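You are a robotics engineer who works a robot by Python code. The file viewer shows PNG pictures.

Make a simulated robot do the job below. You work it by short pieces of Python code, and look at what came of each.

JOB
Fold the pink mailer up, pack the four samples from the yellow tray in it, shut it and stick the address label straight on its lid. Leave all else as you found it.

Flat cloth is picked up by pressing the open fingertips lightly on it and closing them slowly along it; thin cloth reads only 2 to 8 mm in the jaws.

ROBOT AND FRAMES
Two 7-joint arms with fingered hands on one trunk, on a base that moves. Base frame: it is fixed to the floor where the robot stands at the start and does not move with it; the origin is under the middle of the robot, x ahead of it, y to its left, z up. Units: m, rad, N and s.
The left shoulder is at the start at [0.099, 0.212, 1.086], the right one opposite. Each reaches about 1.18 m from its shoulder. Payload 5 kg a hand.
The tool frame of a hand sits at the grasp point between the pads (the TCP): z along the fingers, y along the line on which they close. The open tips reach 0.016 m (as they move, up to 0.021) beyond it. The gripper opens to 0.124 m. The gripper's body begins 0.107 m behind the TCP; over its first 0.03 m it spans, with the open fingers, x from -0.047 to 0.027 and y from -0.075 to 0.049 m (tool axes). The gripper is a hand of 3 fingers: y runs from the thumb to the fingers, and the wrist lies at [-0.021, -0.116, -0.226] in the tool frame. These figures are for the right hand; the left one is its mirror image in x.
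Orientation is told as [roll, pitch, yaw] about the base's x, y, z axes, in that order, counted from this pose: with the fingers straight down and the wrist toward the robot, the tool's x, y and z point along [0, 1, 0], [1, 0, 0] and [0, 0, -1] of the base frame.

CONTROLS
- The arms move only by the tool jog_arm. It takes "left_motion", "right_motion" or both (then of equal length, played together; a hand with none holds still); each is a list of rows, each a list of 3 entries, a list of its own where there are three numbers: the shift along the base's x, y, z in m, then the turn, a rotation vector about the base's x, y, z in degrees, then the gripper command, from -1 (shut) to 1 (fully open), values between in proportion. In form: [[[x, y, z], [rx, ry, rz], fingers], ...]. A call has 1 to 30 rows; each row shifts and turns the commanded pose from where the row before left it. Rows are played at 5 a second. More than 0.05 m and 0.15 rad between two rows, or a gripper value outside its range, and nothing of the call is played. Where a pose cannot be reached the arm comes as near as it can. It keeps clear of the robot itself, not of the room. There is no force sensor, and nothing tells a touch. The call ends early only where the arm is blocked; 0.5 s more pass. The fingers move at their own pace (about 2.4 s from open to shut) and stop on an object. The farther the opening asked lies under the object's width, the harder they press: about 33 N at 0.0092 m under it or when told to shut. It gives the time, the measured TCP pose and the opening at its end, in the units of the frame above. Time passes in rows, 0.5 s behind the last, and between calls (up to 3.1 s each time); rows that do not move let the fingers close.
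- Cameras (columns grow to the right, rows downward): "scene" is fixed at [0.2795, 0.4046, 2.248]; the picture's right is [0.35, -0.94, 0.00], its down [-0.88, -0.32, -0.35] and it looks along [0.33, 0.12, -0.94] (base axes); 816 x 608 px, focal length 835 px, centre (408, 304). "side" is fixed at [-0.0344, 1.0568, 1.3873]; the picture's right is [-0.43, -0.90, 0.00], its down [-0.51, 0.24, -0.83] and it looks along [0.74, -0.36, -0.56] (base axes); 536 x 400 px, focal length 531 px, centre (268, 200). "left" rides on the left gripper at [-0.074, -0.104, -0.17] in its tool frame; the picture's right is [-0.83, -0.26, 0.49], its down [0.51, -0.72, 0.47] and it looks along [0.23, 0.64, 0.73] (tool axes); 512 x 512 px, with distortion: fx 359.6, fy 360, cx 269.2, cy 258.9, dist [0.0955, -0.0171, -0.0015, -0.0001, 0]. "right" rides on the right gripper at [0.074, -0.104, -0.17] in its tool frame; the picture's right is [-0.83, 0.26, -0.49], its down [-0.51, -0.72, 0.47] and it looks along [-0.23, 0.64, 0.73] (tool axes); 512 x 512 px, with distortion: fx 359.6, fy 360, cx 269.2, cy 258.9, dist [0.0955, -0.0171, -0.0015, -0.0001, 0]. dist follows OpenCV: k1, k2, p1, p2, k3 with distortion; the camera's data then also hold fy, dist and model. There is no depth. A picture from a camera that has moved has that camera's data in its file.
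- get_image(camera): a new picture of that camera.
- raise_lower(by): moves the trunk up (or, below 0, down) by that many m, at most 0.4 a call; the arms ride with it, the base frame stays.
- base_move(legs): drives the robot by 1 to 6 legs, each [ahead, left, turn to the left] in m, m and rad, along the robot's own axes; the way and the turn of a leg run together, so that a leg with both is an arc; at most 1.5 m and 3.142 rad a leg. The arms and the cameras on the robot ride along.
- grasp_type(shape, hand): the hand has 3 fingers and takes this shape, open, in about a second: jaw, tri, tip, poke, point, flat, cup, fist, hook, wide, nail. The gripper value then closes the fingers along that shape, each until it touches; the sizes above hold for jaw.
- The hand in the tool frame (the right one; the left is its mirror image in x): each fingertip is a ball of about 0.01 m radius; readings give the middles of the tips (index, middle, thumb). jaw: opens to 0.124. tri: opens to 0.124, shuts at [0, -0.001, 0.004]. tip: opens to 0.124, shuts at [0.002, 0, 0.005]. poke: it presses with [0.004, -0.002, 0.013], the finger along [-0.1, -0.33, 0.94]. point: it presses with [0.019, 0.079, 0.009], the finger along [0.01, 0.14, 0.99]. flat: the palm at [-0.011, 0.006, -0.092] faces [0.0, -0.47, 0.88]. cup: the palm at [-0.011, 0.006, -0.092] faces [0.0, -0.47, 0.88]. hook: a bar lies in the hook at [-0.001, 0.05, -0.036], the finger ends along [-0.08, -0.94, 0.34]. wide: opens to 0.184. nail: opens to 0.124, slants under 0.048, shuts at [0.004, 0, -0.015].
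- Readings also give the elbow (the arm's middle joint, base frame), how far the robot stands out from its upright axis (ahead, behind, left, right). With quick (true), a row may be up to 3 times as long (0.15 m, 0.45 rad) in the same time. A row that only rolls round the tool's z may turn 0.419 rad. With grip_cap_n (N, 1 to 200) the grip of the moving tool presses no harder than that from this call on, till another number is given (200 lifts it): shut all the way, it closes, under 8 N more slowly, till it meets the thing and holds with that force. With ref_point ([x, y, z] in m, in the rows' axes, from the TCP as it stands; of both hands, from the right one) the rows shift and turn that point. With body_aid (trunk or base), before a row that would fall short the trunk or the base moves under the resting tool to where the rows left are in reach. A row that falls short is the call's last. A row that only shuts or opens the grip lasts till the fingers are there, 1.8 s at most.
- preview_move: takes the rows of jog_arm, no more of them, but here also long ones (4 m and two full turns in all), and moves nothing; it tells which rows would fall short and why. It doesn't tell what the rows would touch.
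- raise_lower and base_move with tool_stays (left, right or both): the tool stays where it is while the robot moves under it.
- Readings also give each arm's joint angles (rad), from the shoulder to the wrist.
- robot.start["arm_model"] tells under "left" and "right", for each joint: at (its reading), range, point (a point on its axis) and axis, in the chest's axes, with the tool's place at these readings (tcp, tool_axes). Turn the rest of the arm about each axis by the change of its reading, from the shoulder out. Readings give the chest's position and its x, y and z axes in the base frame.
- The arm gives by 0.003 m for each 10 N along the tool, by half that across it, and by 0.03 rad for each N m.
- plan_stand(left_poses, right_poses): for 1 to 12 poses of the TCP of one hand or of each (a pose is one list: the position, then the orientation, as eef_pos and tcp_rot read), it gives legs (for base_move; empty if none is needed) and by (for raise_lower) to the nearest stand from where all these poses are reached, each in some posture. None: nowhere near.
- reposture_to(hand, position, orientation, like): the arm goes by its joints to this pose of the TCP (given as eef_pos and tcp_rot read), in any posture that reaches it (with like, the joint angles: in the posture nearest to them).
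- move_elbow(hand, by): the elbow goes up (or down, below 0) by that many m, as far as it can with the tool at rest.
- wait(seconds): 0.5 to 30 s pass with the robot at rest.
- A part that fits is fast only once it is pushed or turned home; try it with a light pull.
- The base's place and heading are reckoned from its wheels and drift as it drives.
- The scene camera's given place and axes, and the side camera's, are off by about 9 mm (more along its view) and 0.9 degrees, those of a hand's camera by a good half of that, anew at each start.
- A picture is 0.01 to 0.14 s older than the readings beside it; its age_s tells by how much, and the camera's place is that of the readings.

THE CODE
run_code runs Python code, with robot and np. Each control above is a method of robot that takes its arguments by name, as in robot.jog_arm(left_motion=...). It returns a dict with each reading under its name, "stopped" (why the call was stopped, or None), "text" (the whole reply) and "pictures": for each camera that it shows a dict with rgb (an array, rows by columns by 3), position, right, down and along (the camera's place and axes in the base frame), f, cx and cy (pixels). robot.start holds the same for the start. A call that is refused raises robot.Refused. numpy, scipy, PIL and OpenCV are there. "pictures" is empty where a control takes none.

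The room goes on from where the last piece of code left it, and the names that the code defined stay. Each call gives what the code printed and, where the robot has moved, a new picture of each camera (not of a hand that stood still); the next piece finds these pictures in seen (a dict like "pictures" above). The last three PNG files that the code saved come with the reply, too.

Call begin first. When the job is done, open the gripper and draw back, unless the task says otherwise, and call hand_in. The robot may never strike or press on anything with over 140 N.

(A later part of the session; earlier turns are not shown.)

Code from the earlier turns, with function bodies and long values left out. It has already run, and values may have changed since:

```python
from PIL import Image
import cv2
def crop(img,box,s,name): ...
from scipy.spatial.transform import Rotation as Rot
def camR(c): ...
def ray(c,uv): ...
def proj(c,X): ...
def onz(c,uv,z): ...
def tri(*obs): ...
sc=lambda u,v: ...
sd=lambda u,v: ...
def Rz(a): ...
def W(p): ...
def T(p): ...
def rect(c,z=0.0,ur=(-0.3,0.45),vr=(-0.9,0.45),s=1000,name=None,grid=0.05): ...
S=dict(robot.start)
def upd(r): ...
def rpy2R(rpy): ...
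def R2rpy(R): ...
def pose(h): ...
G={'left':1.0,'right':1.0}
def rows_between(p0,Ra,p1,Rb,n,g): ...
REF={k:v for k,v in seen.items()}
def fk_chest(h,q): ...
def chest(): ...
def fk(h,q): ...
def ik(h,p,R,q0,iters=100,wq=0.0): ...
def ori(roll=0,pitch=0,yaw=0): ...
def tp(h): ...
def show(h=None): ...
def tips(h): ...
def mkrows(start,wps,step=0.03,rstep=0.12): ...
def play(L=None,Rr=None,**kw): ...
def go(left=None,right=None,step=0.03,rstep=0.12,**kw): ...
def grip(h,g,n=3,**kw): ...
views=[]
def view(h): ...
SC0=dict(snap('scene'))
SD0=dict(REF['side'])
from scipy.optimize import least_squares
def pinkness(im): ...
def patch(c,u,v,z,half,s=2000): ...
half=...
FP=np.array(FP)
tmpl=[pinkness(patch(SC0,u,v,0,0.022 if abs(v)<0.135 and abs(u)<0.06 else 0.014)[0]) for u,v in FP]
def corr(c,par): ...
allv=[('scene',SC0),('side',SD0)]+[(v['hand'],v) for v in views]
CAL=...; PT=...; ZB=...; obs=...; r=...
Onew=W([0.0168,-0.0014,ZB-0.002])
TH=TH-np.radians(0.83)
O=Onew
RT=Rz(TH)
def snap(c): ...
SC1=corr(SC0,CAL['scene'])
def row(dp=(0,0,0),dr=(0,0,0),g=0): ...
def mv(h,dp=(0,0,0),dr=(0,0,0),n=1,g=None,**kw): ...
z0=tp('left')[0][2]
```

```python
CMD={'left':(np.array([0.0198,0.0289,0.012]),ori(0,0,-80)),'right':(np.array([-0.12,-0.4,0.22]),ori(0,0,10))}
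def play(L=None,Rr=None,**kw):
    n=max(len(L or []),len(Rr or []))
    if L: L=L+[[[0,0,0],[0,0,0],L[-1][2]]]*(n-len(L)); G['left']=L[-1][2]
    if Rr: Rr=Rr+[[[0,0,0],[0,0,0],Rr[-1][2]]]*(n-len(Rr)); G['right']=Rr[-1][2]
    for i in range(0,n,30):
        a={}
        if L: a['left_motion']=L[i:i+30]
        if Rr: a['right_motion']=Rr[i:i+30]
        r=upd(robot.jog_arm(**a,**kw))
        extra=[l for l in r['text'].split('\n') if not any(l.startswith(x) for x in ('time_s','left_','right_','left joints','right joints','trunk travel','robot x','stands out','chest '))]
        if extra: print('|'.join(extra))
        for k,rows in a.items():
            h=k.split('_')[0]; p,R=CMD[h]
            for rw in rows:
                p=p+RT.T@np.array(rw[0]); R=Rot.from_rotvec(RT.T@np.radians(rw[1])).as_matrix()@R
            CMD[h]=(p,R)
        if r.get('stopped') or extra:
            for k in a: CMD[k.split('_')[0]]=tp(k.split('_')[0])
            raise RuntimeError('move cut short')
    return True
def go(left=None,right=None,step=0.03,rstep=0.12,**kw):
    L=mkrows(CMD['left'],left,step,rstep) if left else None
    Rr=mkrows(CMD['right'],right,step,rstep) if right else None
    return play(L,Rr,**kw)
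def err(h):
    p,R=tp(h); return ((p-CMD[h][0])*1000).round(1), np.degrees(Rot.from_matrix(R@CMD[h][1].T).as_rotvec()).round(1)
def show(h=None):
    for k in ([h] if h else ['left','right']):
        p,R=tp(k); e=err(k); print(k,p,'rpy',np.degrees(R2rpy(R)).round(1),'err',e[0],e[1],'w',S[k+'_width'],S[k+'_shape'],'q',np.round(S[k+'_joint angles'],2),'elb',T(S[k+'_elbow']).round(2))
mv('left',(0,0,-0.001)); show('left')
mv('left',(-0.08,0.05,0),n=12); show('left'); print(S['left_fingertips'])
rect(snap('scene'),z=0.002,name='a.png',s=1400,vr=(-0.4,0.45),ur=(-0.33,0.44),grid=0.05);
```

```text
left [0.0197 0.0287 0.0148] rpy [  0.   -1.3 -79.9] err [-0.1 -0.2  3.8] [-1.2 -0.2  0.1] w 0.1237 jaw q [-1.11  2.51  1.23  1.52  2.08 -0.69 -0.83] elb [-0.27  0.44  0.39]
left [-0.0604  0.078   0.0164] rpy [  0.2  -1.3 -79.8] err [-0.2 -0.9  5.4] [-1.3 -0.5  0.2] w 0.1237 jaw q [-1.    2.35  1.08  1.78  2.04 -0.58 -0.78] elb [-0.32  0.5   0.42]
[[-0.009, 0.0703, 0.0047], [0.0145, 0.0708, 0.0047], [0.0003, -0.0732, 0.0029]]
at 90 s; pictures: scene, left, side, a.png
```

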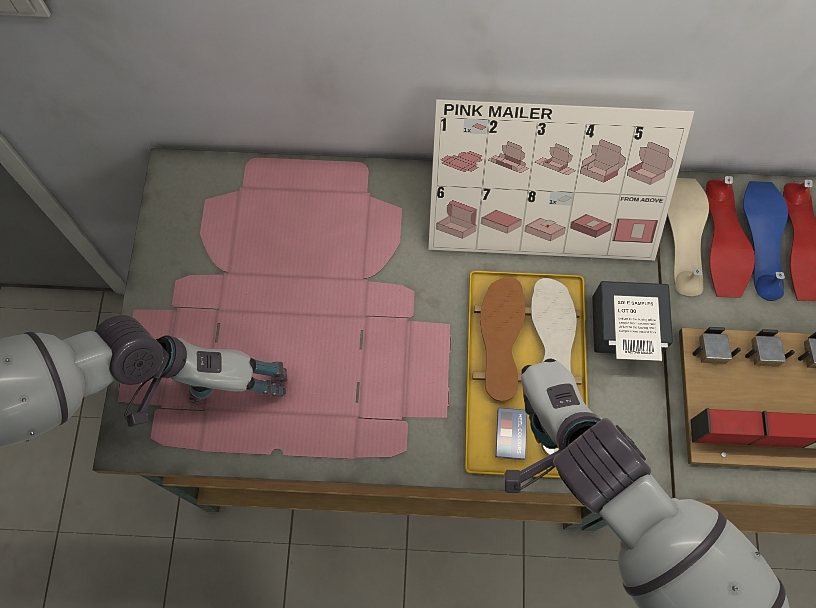

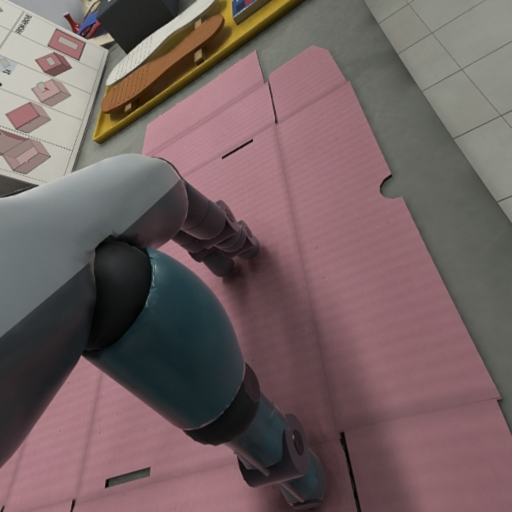

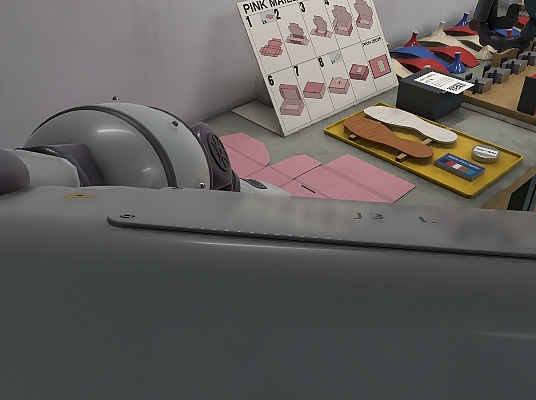

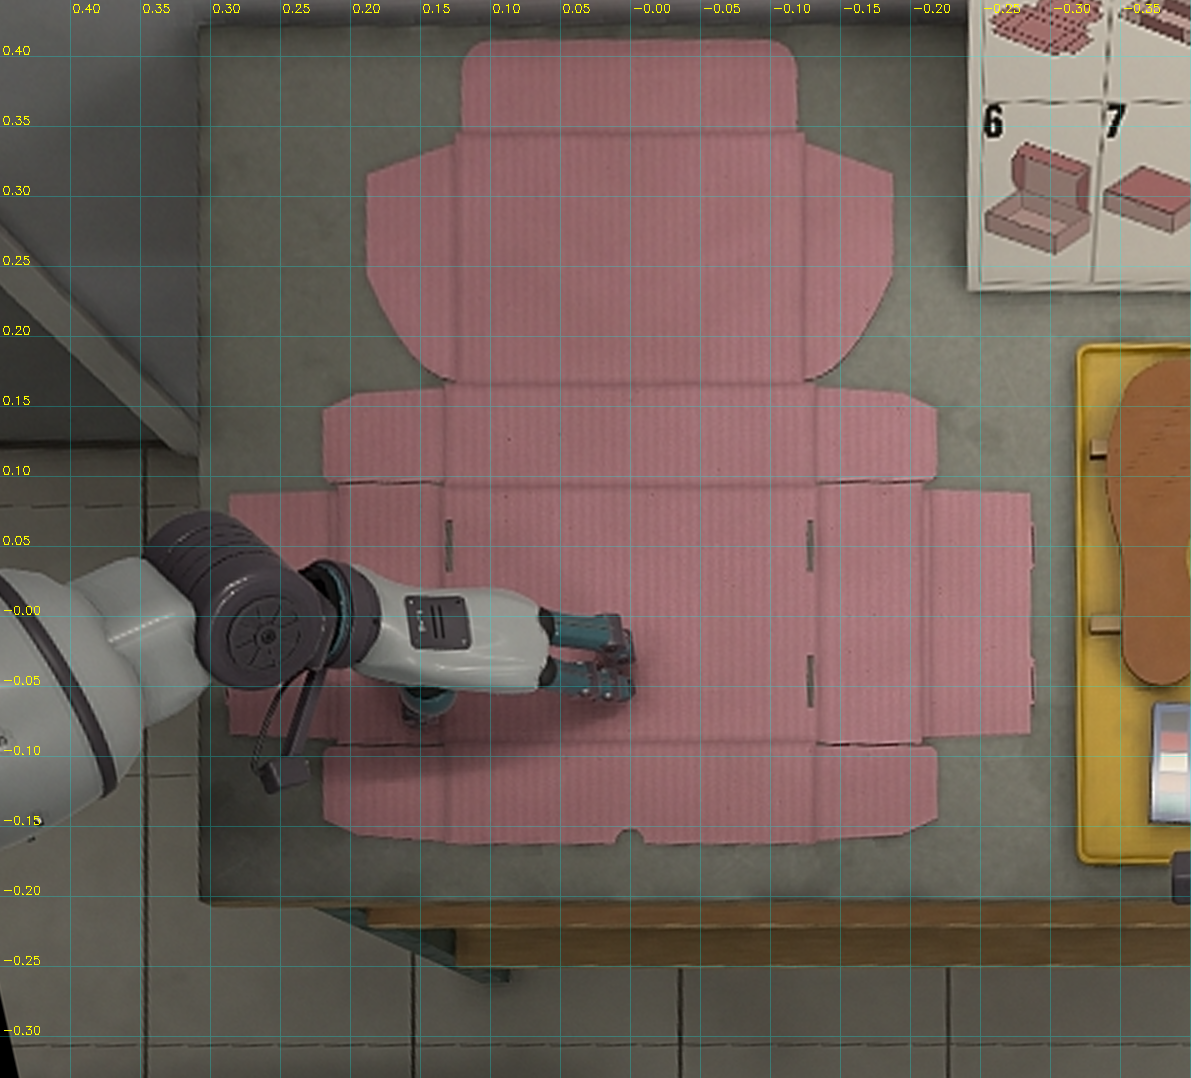

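```python
mv('left',(0,0,0.06),n=3)
go(left=[([-0.02,0.2,0.1],ori(0,-25,-60),1)],right=[([-0.05,-0.08,0.12],ori(0,0,0),1)]); show()
ims=[];SH={}
for sh in ('jaw','point','poke','flat','hook','fist'):
    upd(robot.grasp_type(shape=sh,hand='right')); upd(robot.wait(seconds=0.5)); print(sh,S['right_fingertips']); SH[sh]=S['right_fingertips']
    ims.append(snap('left')['rgb'])
G['right']=1
Image.fromarray(np.vstack([np.hstack(ims[:3]),np.hstack(ims[3:])])).save('a.png')
```

```text
left [-0.0211  0.1988  0.0983] rpy [ -0.5 -25.3 -60. ] err [-1.1 -1.2 -1.7] [-0.4  0.2 -0.2] w 0.124 jaw q [-1.11  1.99  1.26  1.8   2.56 -0.4  -1.23] elb [-0.46  0.61  0.4 ]
right [-0.0599 -0.0825  0.1463] rpy [-0.1  0.1  0.7] err [-9.9 -2.5 26.3] [-0.1  0.1  0.7] w 0.1155 nail q [ 1.8   0.73 -1.36  2.12  0.8  -1.55  1.33] elb [-0.3  -0.53  0.32]
jaw [[0.0079, 0.0687, 0.0037], [-0.0163, 0.0711, 0.0047], [0.0, -0.0728, 0.0023]]
point [[0.0175, 0.0734, 0.0028], [-0.014, -0.0091, -0.069], [0.023, 0.0365, -0.0318]]
poke [[0.0044, 0.0043, 0.0052], [-0.0127, -0.0039, -0.0571], [0.0091, -0.0045, -0.0483]]
flat [[0.0177, 0.1187, -0.0312], [-0.0146, 0.1314, -0.0245], [0.0506, 0.0691, -0.057]]
hook [[0.0123, 0.0414, -0.0197], [-0.0146, 0.047, -0.0118], [0.0618, 0.0599, -0.0521]]
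fist [[0.009, -0.0072, -0.0694], [-0.0138, -0.0083, -0.0689], [0.0285, 0.0204, -0.0232]]
at 107 s; pictures: scene, right, left, side, a.png
```

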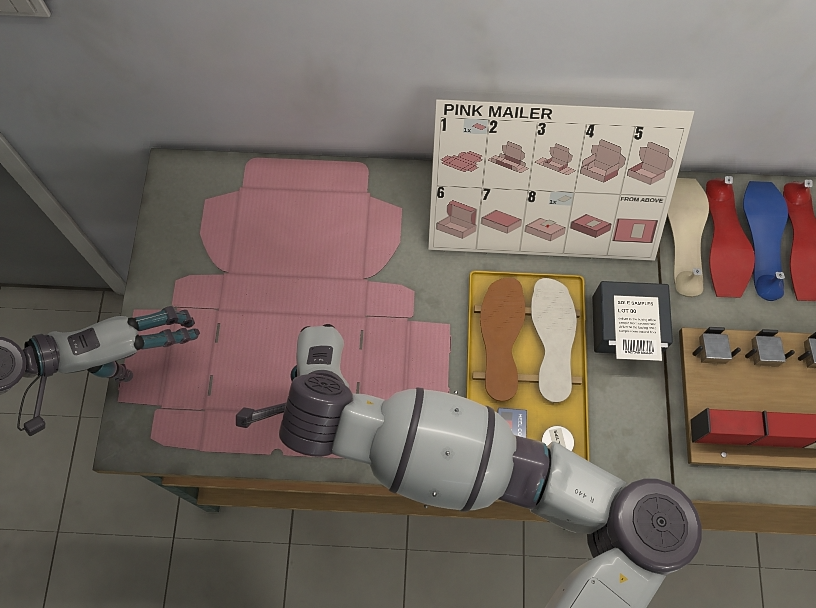

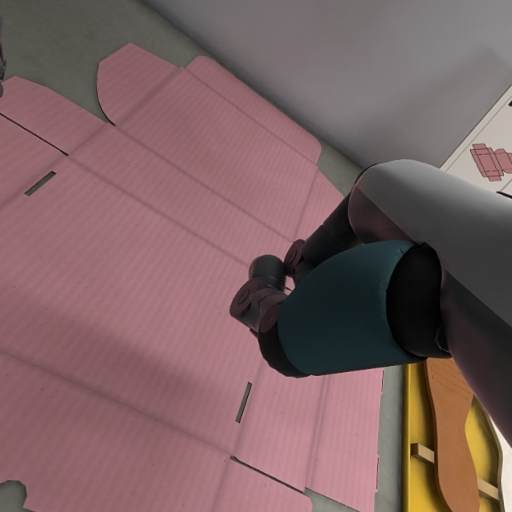

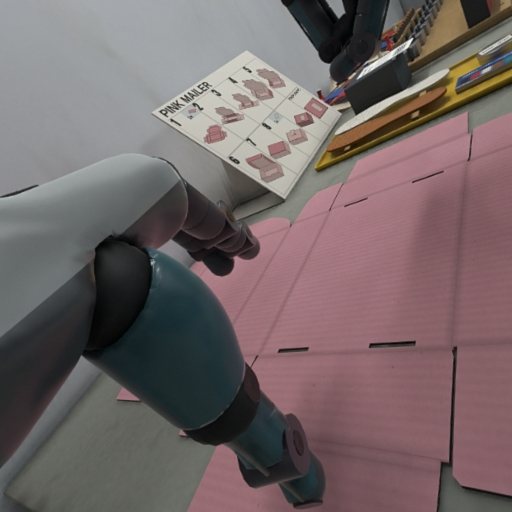

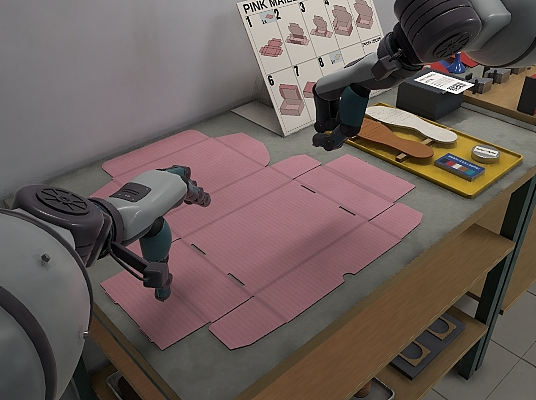

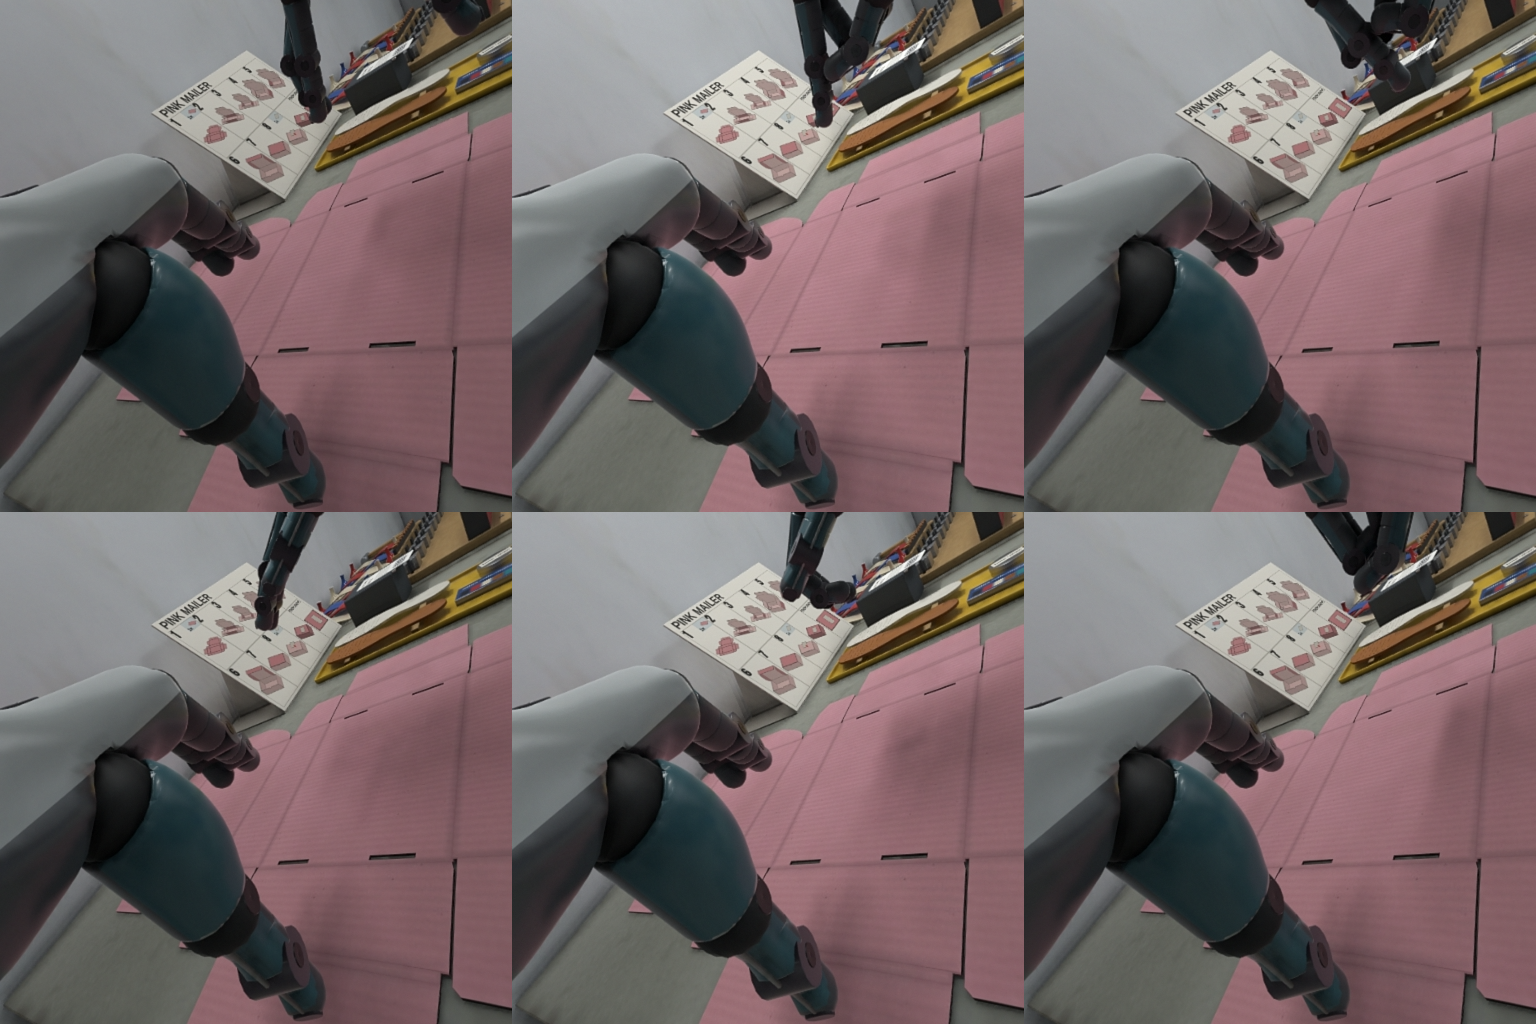

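```python
CMD['right']=(tp('right')[0],ori(0,0,0.75))
def shape(h,s):
    upd(robot.grasp_type(shape=s,hand=h)); G[h]=1; upd(robot.wait(seconds=0.6))
def at(pt,pos,R): return np.array(pos,float)-R@np.array(pt,float)
go(right=[([-0.12,-0.33,0.15],ori(0,0,10),1)],left=[([-0.05,0.15,0.1],ori(0,0,-60),1)])
shape('left','flat'); print(S['left_fingertips']); show()
ft=np.array(S['left_fingertips'])
for roll in (-12,12): print(roll,(ft@ori(roll,0,-60).T)[:,2])
```

```text
[[-0.0151, 0.1153, -0.0246], [0.0163, 0.131, -0.0238], [-0.0507, 0.0689, -0.0569]]
left [-0.0521  0.1526  0.1001] rpy [ -0.3  -0.2 -60.4] err [-2.1  2.6  0.1] [-0.3  0.2 -0.4] w 0.0001 flat q [-0.61  2.3   0.73  1.89  2.06 -0.42 -0.44] elb [-0.37  0.53  0.54]
right [-0.1219 -0.3286  0.1512] rpy [ 0.1 -0.2 10. ] err [-1.9  1.4  1.2] [ 0.1 -0.1  0. ] w 0.0001 fist q [ 1.69  1.36 -1.27  2.26  1.01 -1.11  0.85] elb [-0.53 -0.7   0.37]
-12 [0.0272 0.0199 0.0662]
12 [0.0209 0.0267 0.0451]
at 111 s; pictures: scene, right, left, side
```

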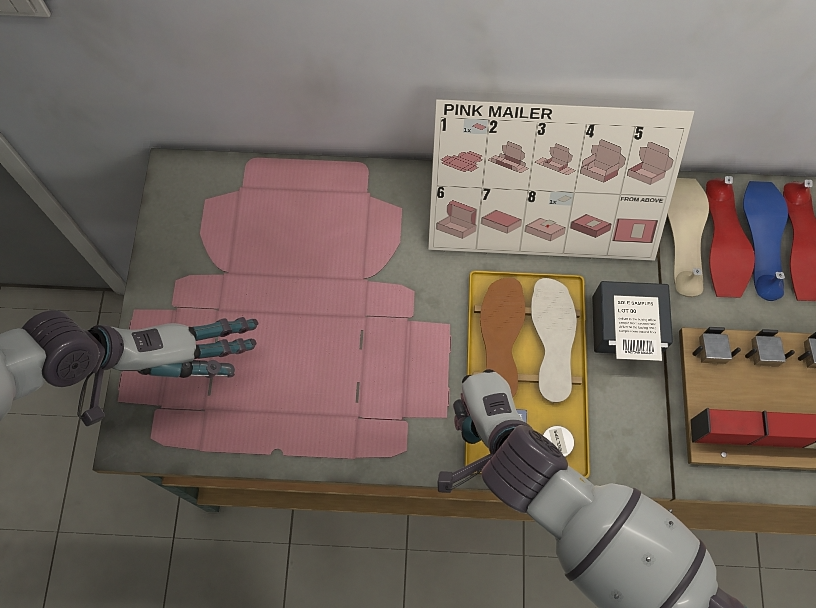

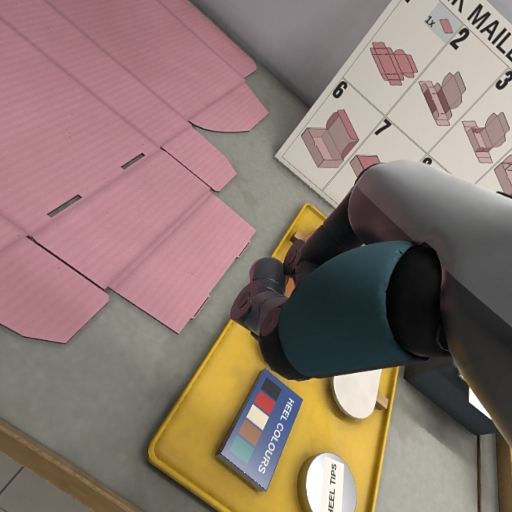

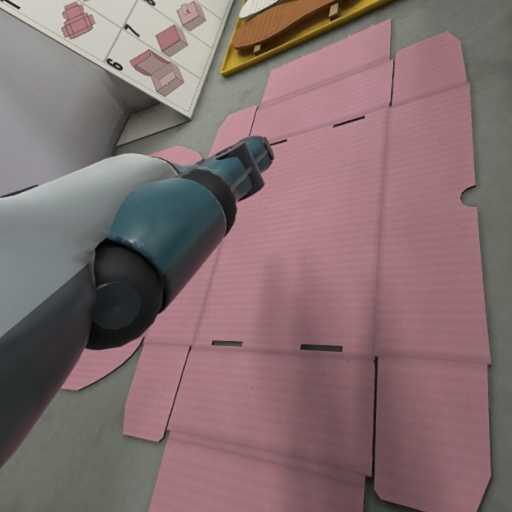

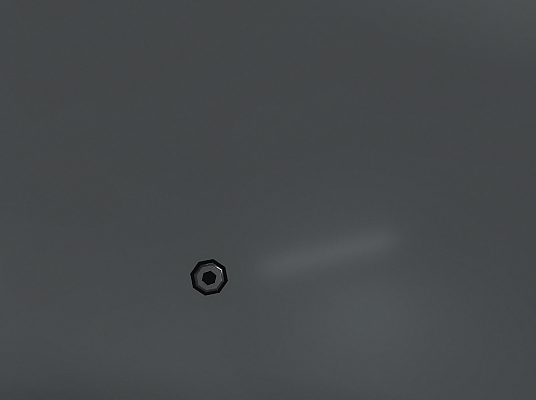

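```python
FLAT_L=np.array([0.0,0.123,-0.0242])
R=ori(0,0,-60)
go(left=[(at(FLAT_L,[0.04,0.0,0.03],R),R,1),(at(FLAT_L,[0.04,0.0,0.012],R),R,1,3)]); show('left'); print(S['left_fingertips'])
for i in range(3):
    mv('left',(0,0,-0.003)); print(err('left'),S['left_fingertips'],tips('left')[:,2])
mv('left',(-0.03,0.018,0),n=6); show('left'); print(S['left_fingertips'])
rect(snap('scene'),z=0.002,name='a.png',s=1400,vr=(-0.4,0.45),ur=(-0.33,0.44),grid=0.05);
```

```text
left [-0.021   0.108  -0.0116] rpy [ -0.3  -0.2 -60.4] err [0.5 1.5 0.6] [-0.3  0.2 -0.4] w 0.0001 flat q [-0.83  2.45  0.75  1.74  2.01 -0.27 -0.42] elb [-0.3   0.47  0.49]
[[-0.0162, 0.1165, -0.027], [0.0163, 0.131, -0.0238], [-0.0503, 0.0689, -0.0572]]
(array([-0.6,  1.1,  0.2]), array([-0.5, -0. , -0.3])) [[-0.0166, 0.1172, -0.0282], [0.0157, 0.1307, -0.024], [-0.0503, 0.0689, -0.0572]] [0.0141 0.0099 0.0429]
(array([-0.4, -0. ,  1.8]), array([-0.7, -0.1, -0.2])) [[-0.0166, 0.1172, -0.0282], [0.015, 0.1325, -0.0246], [-0.0503, 0.0689, -0.0572]] [0.0132 0.0096 0.0418]
(array([-0.6, -0.1,  1. ]), array([-1.2, -0.5,  0.1])) [[-0.0166, 0.1172, -0.0282], [0.0145, 0.1314, -0.026], [-0.0503, 0.0689, -0.0572]] [0.0108 0.0088 0.0388]
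left [-0.0507  0.1223 -0.0187] rpy [ -0.2  -1.5 -60. ] err [ 0.8 -2.2  2.5] [-1.4 -0.6  0. ] w 0.0001 flat q [-0.8   2.41  0.68  1.82  1.96 -0.2  -0.39] elb [-0.32  0.49  0.49]
[[-0.0158, 0.1191, -0.0312], [0.0153, 0.1313, -0.0239], [-0.0503, 0.0689, -0.0572]]
at 117 s; pictures: scene, left, side, a.png
```

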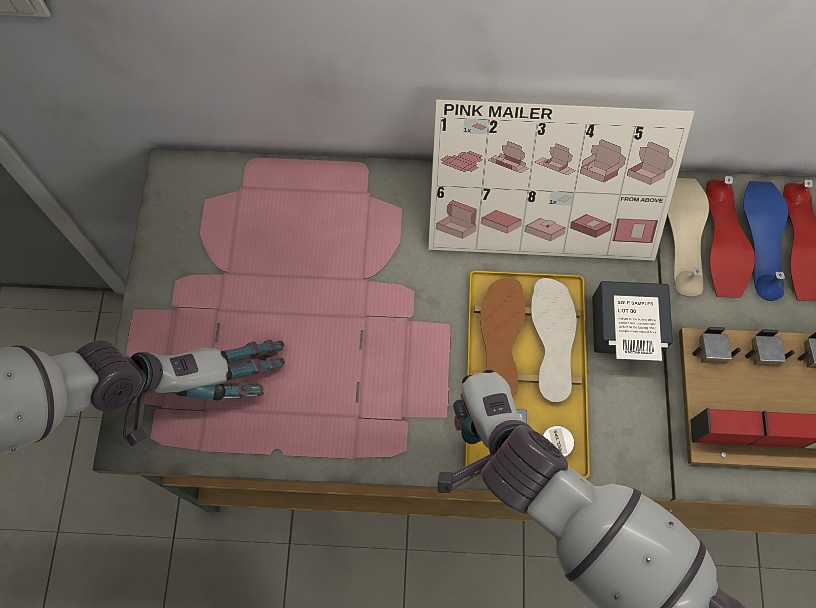

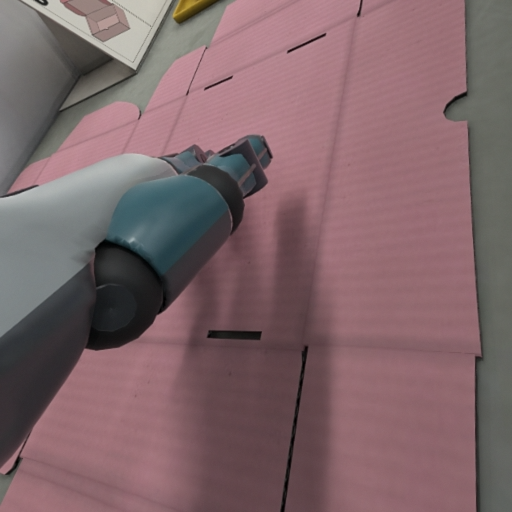

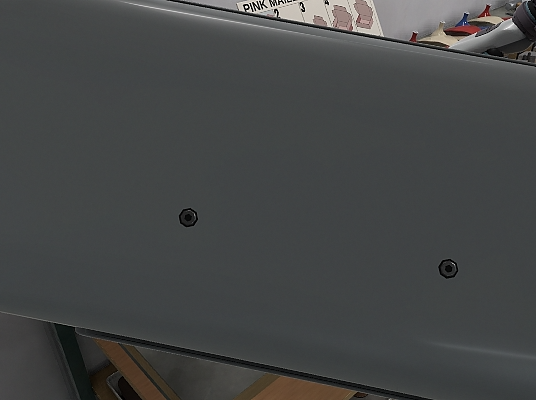

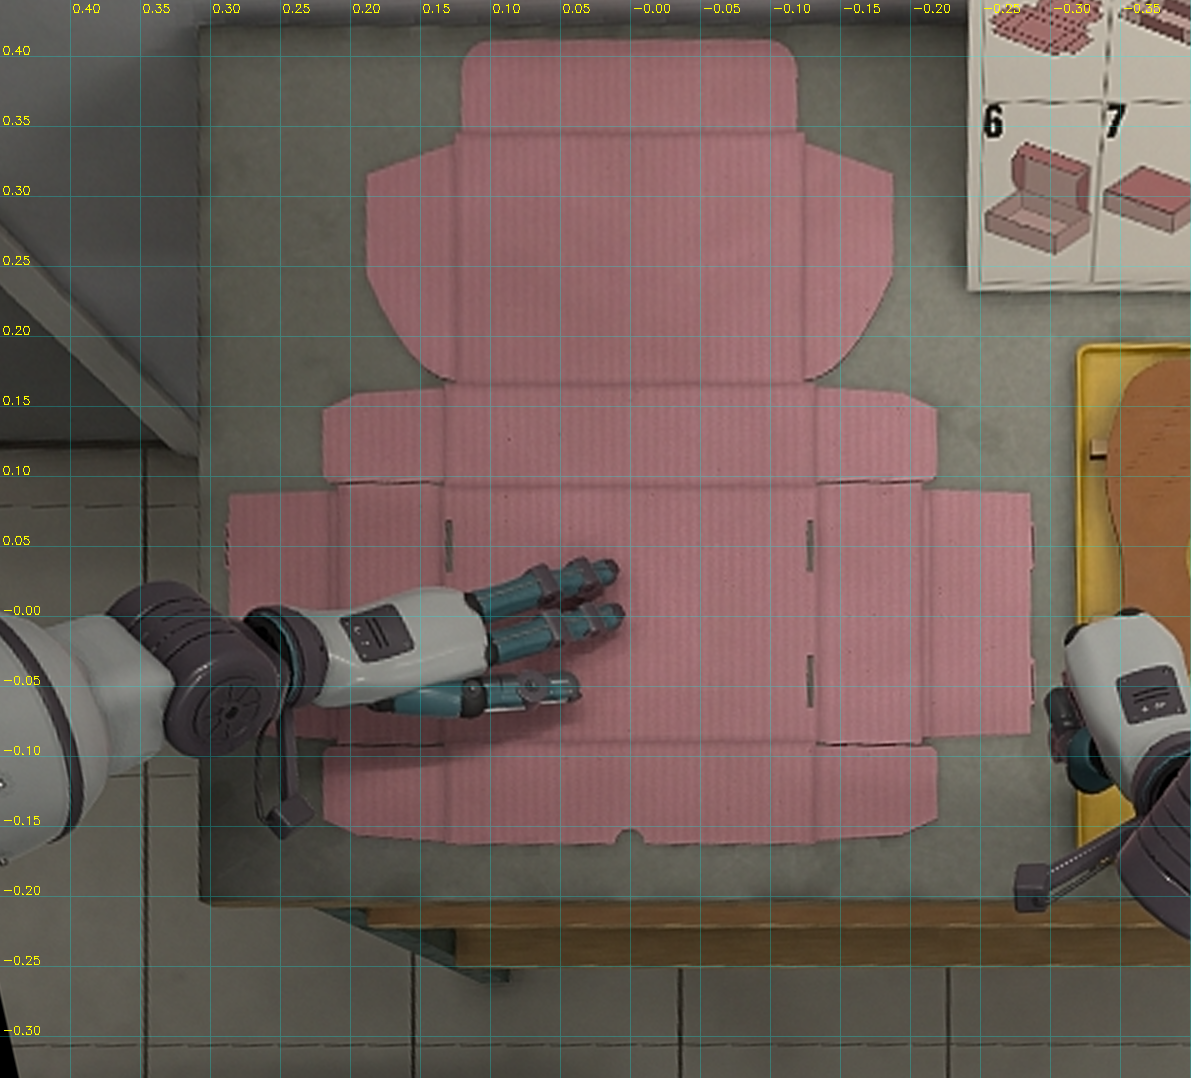

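```python
mv('left',(0,0,0.03),n=2)
R=ori(0,0,-85)
go(left=[(at(FLAT_L,[0.05,0.04,0.035],R),R,1),(at(FLAT_L,[0.05,0.04,0.002],R),R,1,5)])
shape('right','nail'); grip('right',-0.3,2); print(S['right_fingertips'],S['right_width'])
NT=np.array(S['right_fingertips'][2])
R=ori(0,-4,0); print((np.array(S['right_fingertips'])@R.T))
go(right=[(at(NT,[-0.185,-0.06,0.08],R),R,-0.3),(at(NT,[-0.185,-0.06,0.022],R),R,-0.3,4)]); show()
for i in range(6):
    mv('right',(0,0,-0.002)); print((CMD['right'][0]+R@NT)[2].round(4),err('right'),S['right_fingertips'],tips('right')[:,2])
```

```text
[[0.0041, 0.0317, -0.0153], [-0.0129, -0.0036, -0.0574], [0.0033, -0.0322, -0.0162]] 0.0436
[[ 0.0306  0.0041  0.0175]
 [-0.0076 -0.0129  0.057 ]
 [-0.0333  0.0033  0.0139]]
left [ 0.039   0.1617 -0.0188] rpy [ -0.1  -1.7 -85. ] err [-0.3 -0.8  3.4] [-1.7 -0.1  0. ] w 0.0001 flat q [-1.13  2.41  1.18  1.36  2.34 -0.82 -1.29] elb [-0.3   0.48  0.38]
right [-0.1519 -0.0629  0.0083] rpy [-0.1 -4.  -0. ] err [-0.2  0.4  0.3] [-0.1  0.  -0. ] w 0.0436 nail q [ 1.54  0.72 -1.5   2.27  0.39 -1.58  1.52] elb [-0.33 -0.53  0.23]
0.02 (array([ 0.6,  0.1, -0.7]), array([-0.1,  0. , -0. ])) [[0.0041, 0.0317, -0.0153], [-0.0129, -0.0036, -0.0574], [0.0033, -0.0322, -0.0162]] [0.0228 0.0624 0.0193]
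0.018 (array([-0. , -0.1,  0.2]), array([ 0.,  0., -0.])) [[0.0041, 0.0317, -0.0153], [-0.0129, -0.0036, -0.0574], [0.0033, -0.0322, -0.0162]] [0.0217 0.0613 0.0182]
0.016 (array([-0.2,  1.8,  1.1]), array([ 0.2, -0. , -0.1])) [[0.0041, 0.0317, -0.0153], [-0.0129, -0.0036, -0.0574], [0.0033, -0.0322, -0.0162]] [0.0206 0.0601 0.0171]
0.014 (array([-2.4,  1.2,  0.1]), array([ 0.1,  0.1, -0. ])) [[0.0041, 0.0317, -0.0153], [-0.0129, -0.0036, -0.0574], [0.0033, -0.0322, -0.0162]] [0.0176 0.0571 0.0141]
0.012 (array([-2.4, -0.2,  0.3]), array([ 0.1,  0.1, -0. ])) [[0.0041, 0.0317, -0.0153], [-0.0129, -0.0036, -0.0574], [0.0033, -0.0322, -0.0162]] [0.0158 0.0553 0.0123]
0.01 (array([-1.7,  0.5,  0.4]), array([ 0.1,  0.1, -0. ])) [[0.0041, 0.0317, -0.0153], [-0.0129, -0.0036, -0.0574], [0.0033, -0.0322, -0.0162]] [0.0139 0.0534 0.0104]
at 132 s; pictures: scene, right, left, side
```

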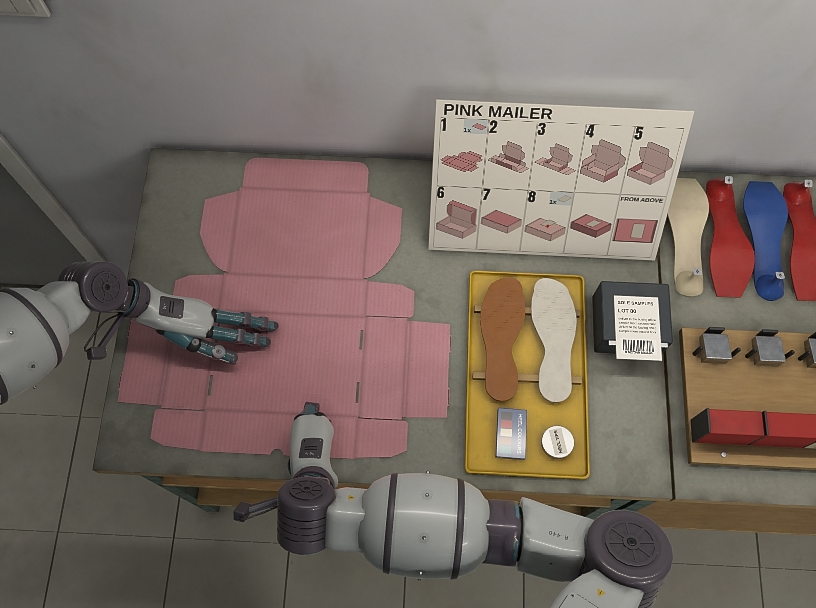

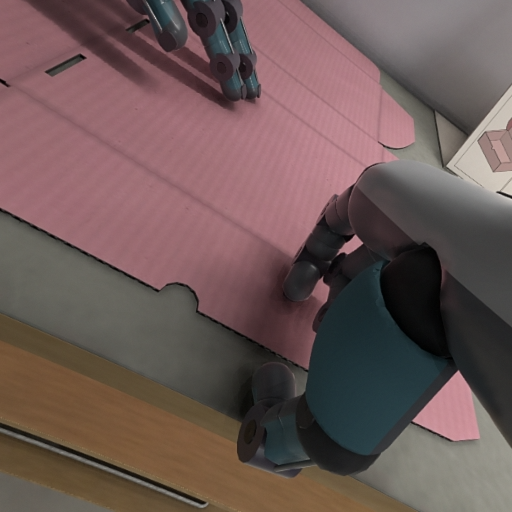

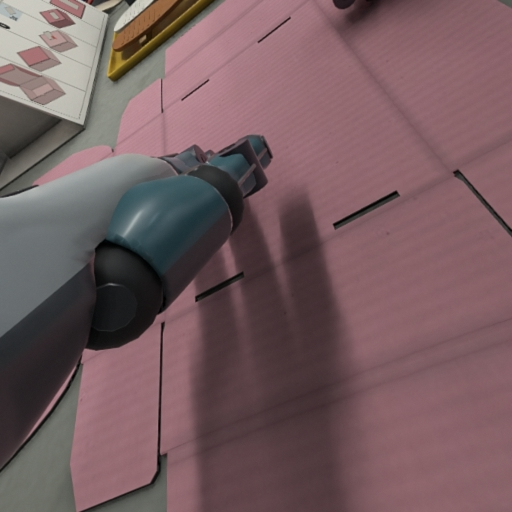

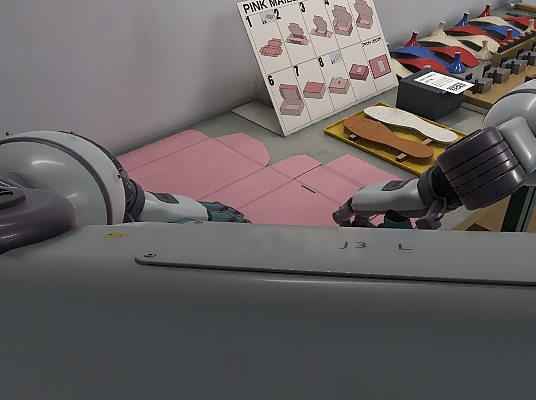

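```python
for i in range(5):
    mv('right',(0,0,-0.001)); print((CMD['right'][0]+R@NT)[2].round(4),err('right'),S['right_fingertips'],tips('right')[:,2])
    if np.abs(np.array(S['right_fingertips'][2])-NT).max()>0.0012: break
crop(snap('right')['rgb'],(180,240,400,500),4,'a.png')
```

```text
0.009 (array([-2.1,  1.4,  1.7]), array([ 0.1,  0.1, -0. ])) [[0.0041, 0.0317, -0.0153], [-0.0129, -0.0036, -0.0574], [0.0033, -0.0322, -0.0162]] [0.0142 0.0537 0.0107]
0.008 (array([-1.6,  1.4,  2.4]), array([ 0.1,  0.1, -0. ])) [[0.0041, 0.0317, -0.0153], [-0.0129, -0.0036, -0.0574], [0.0033, -0.0322, -0.0162]] [0.0139 0.0534 0.0104]
0.007 (array([-1.8,  1.7,  3.5]), array([ 0.1, -0. ,  0. ])) [[0.0034, 0.0318, -0.0159], [-0.0129, -0.0036, -0.0574], [0.0024, -0.032, -0.0167]] [0.0146 0.0535 0.011 ]
0.006 (array([-1.7,  1.6,  4.5]), array([ 0.2, -0.2,  0.1])) [[0.0034, 0.0318, -0.0159], [-0.0129, -0.0036, -0.0574], [0.0017, -0.0324, -0.0169]] [0.0148 0.0535 0.011 ]
at 134 s; pictures: scene, side, a.png
```

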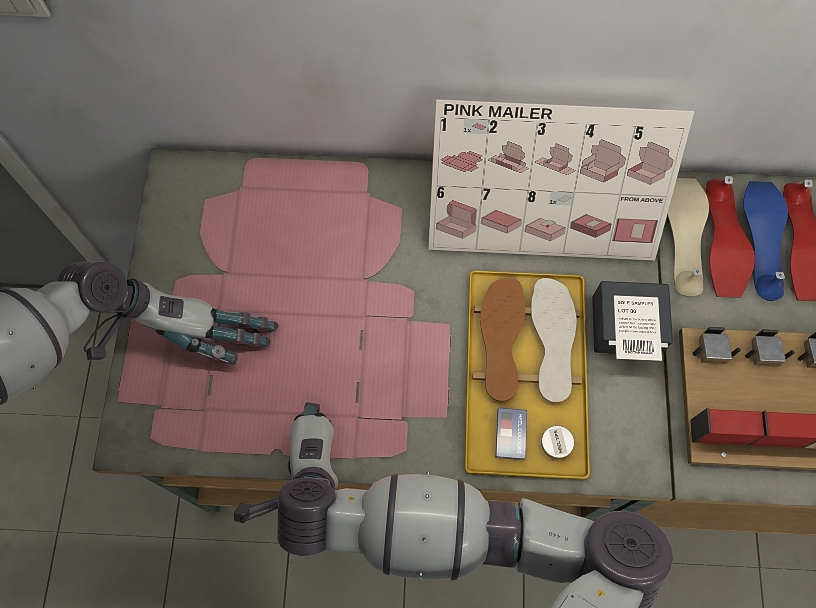

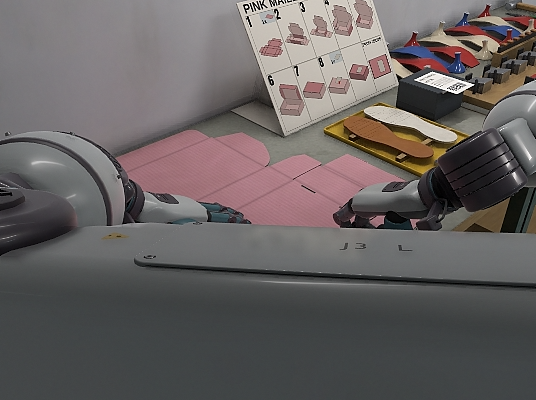

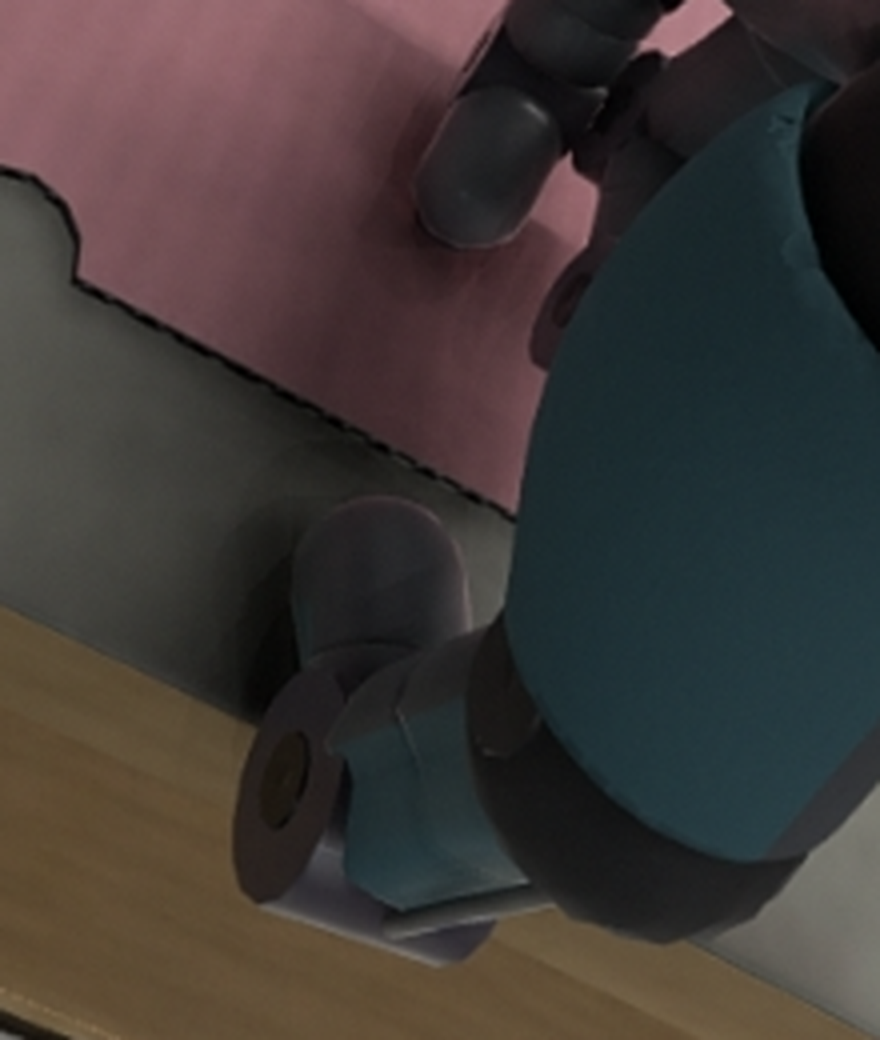

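```python
mv('right',(0,0,0.0025))
ims=[]
for i in range(6):
    mv('right',(0.003 if i else 0.006,0,0)); print((CMD['right'][0]+R@NT).round(4),err('right'),S['right_fingertips'][0],S['right_fingertips'][2],tips('right')[2])
    ims.append(snap('right')['rgb'][250:450,150:350])
Image.fromarray(np.vstack([np.hstack(ims[:3]),np.hstack(ims[3:])])).resize((1500,1000),Image.LANCZOS).save('a.png')
```

```text
[-0.179  -0.06    0.0085] (array([-1. , -0.5,  1.2]), array([ 0.1,  0. , -0.1])) [0.0027, 0.0305, -0.0145] [0.0027, -0.0322, -0.0176] [-0.1801 -0.0611  0.0111]
[-0.176  -0.06    0.0085] (array([-1.5,  0.3,  2.6]), array([ 0.1,  0. , -0.1])) [0.0027, 0.0311, -0.0138] [0.003, -0.0331, -0.0167] [-0.1784 -0.0599  0.0115]
[-0.173  -0.06    0.0085] (array([-1.2,  0.5, -0. ]), array([ 0.1, -0.1, -0.1])) [0.0027, 0.0311, -0.0138] [0.003, -0.0331, -0.0167] [-0.1751 -0.0598  0.0089]
[-0.17   -0.06    0.0085] (array([-0.8, -0.1,  1.8]), array([ 0.1,  0. , -0.1])) [0.0025, 0.0319, -0.0145] [0.0013, -0.034, -0.0176] [-0.1727 -0.062   0.0116]
[-0.167  -0.06    0.0085] (array([-2.6,  0.7,  1.5]), array([ 0.1, -0.1,  0.1])) [0.0024, 0.0333, -0.0141] [0.0029, -0.0333, -0.0158] [-0.1707 -0.0597  0.0094]
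[-0.164  -0.06    0.0085] (array([-2.7,  1. ,  1. ]), array([0.2, 0.1, 0. ])) [0.0028, 0.0323, -0.0149] [0.0029, -0.0333, -0.0158] [-0.1678 -0.0594  0.0091]
at 139 s; pictures: scene, right, side, a.png
```

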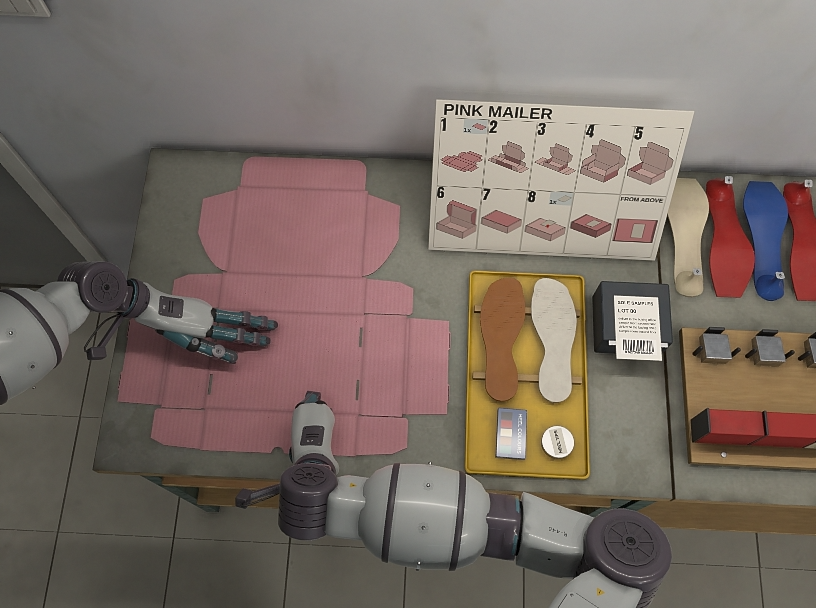

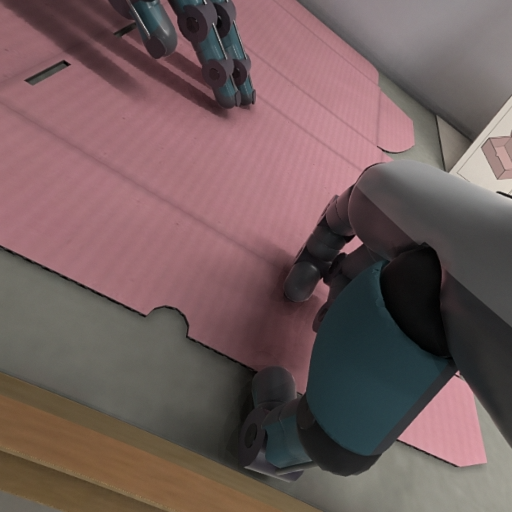

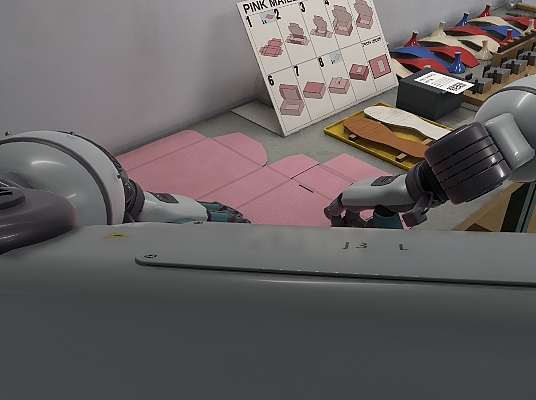

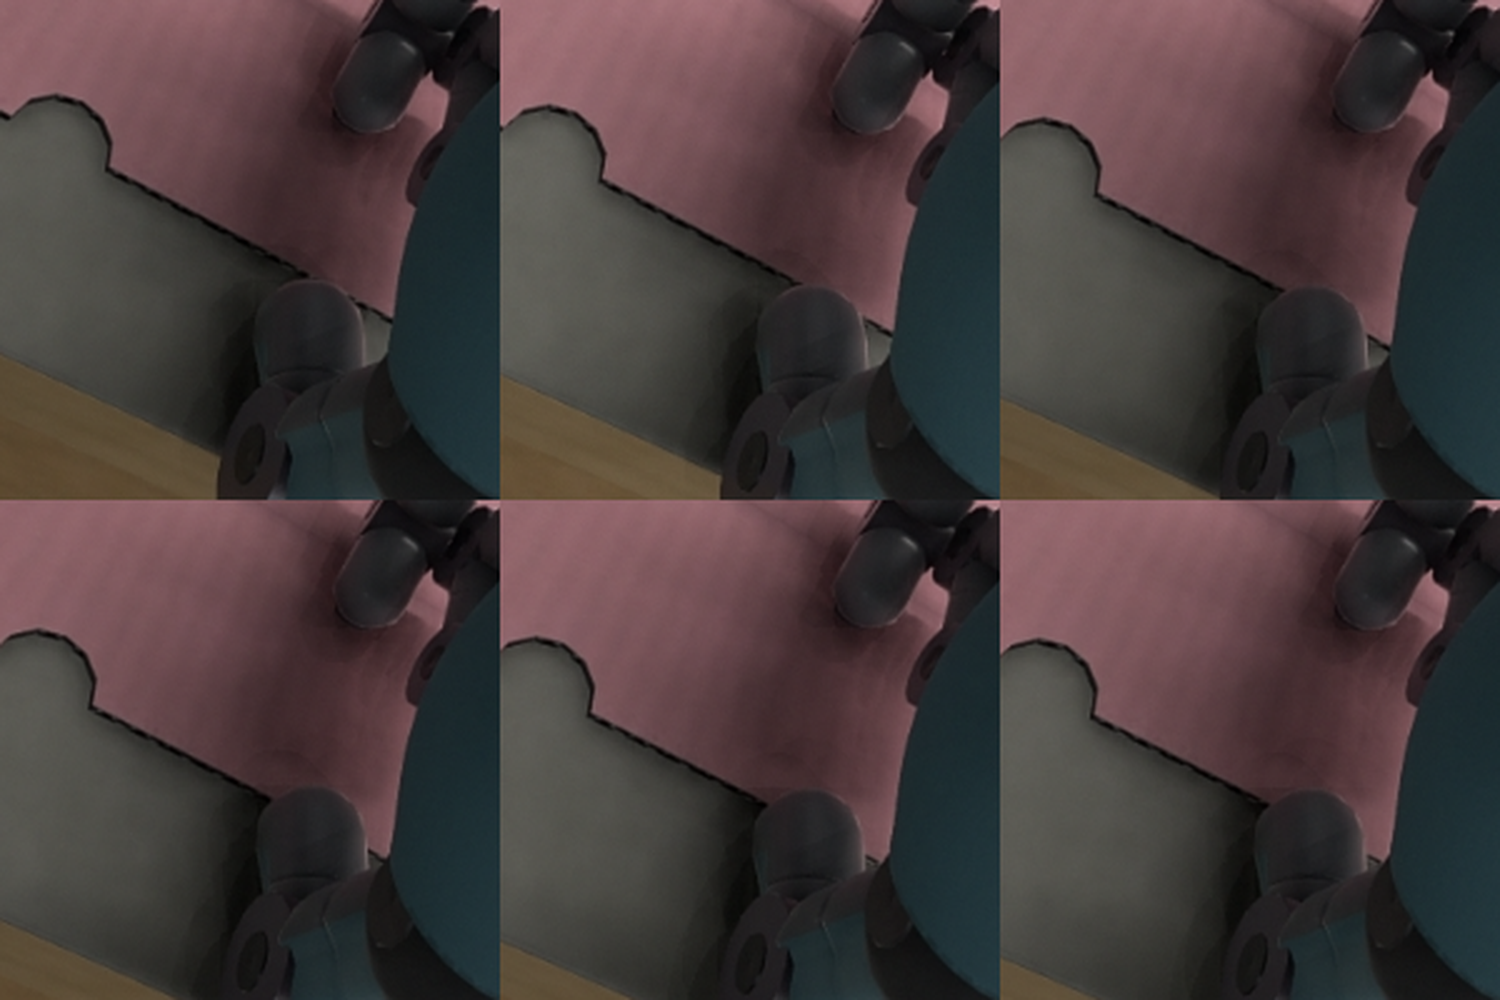

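```python
p0=CMD['right'][0].copy(); Lw=0.073
def arc(th): th=np.radians(th); return np.array([Lw*(1-np.cos(th)),0,Lw*np.sin(th)])
ims=[]
for th in (4,8,14):
    go(right=[(p0+arc(th),R,-0.3,2)]); print(err('right'),S['right_fingertips'][2])
    ims.append(snap('right')['rgb'])
Image.fromarray(np.hstack(ims)).save('a.png')
```

```text
(array([-2.2,  1.7, -0.9]), array([0.1, 0.2, 0. ])) [0.0029, -0.0333, -0.0158]
(array([-2.3,  0.4, -0. ]), array([-0. ,  0.2,  0.1])) [0.003, -0.0324, -0.0159]
(array([-2.3,  0.4, -0.6]), array([-0.1,  0.1,  0. ])) [0.003, -0.0324, -0.0159]
at 141 s; pictures: scene, right, side, a.png
```

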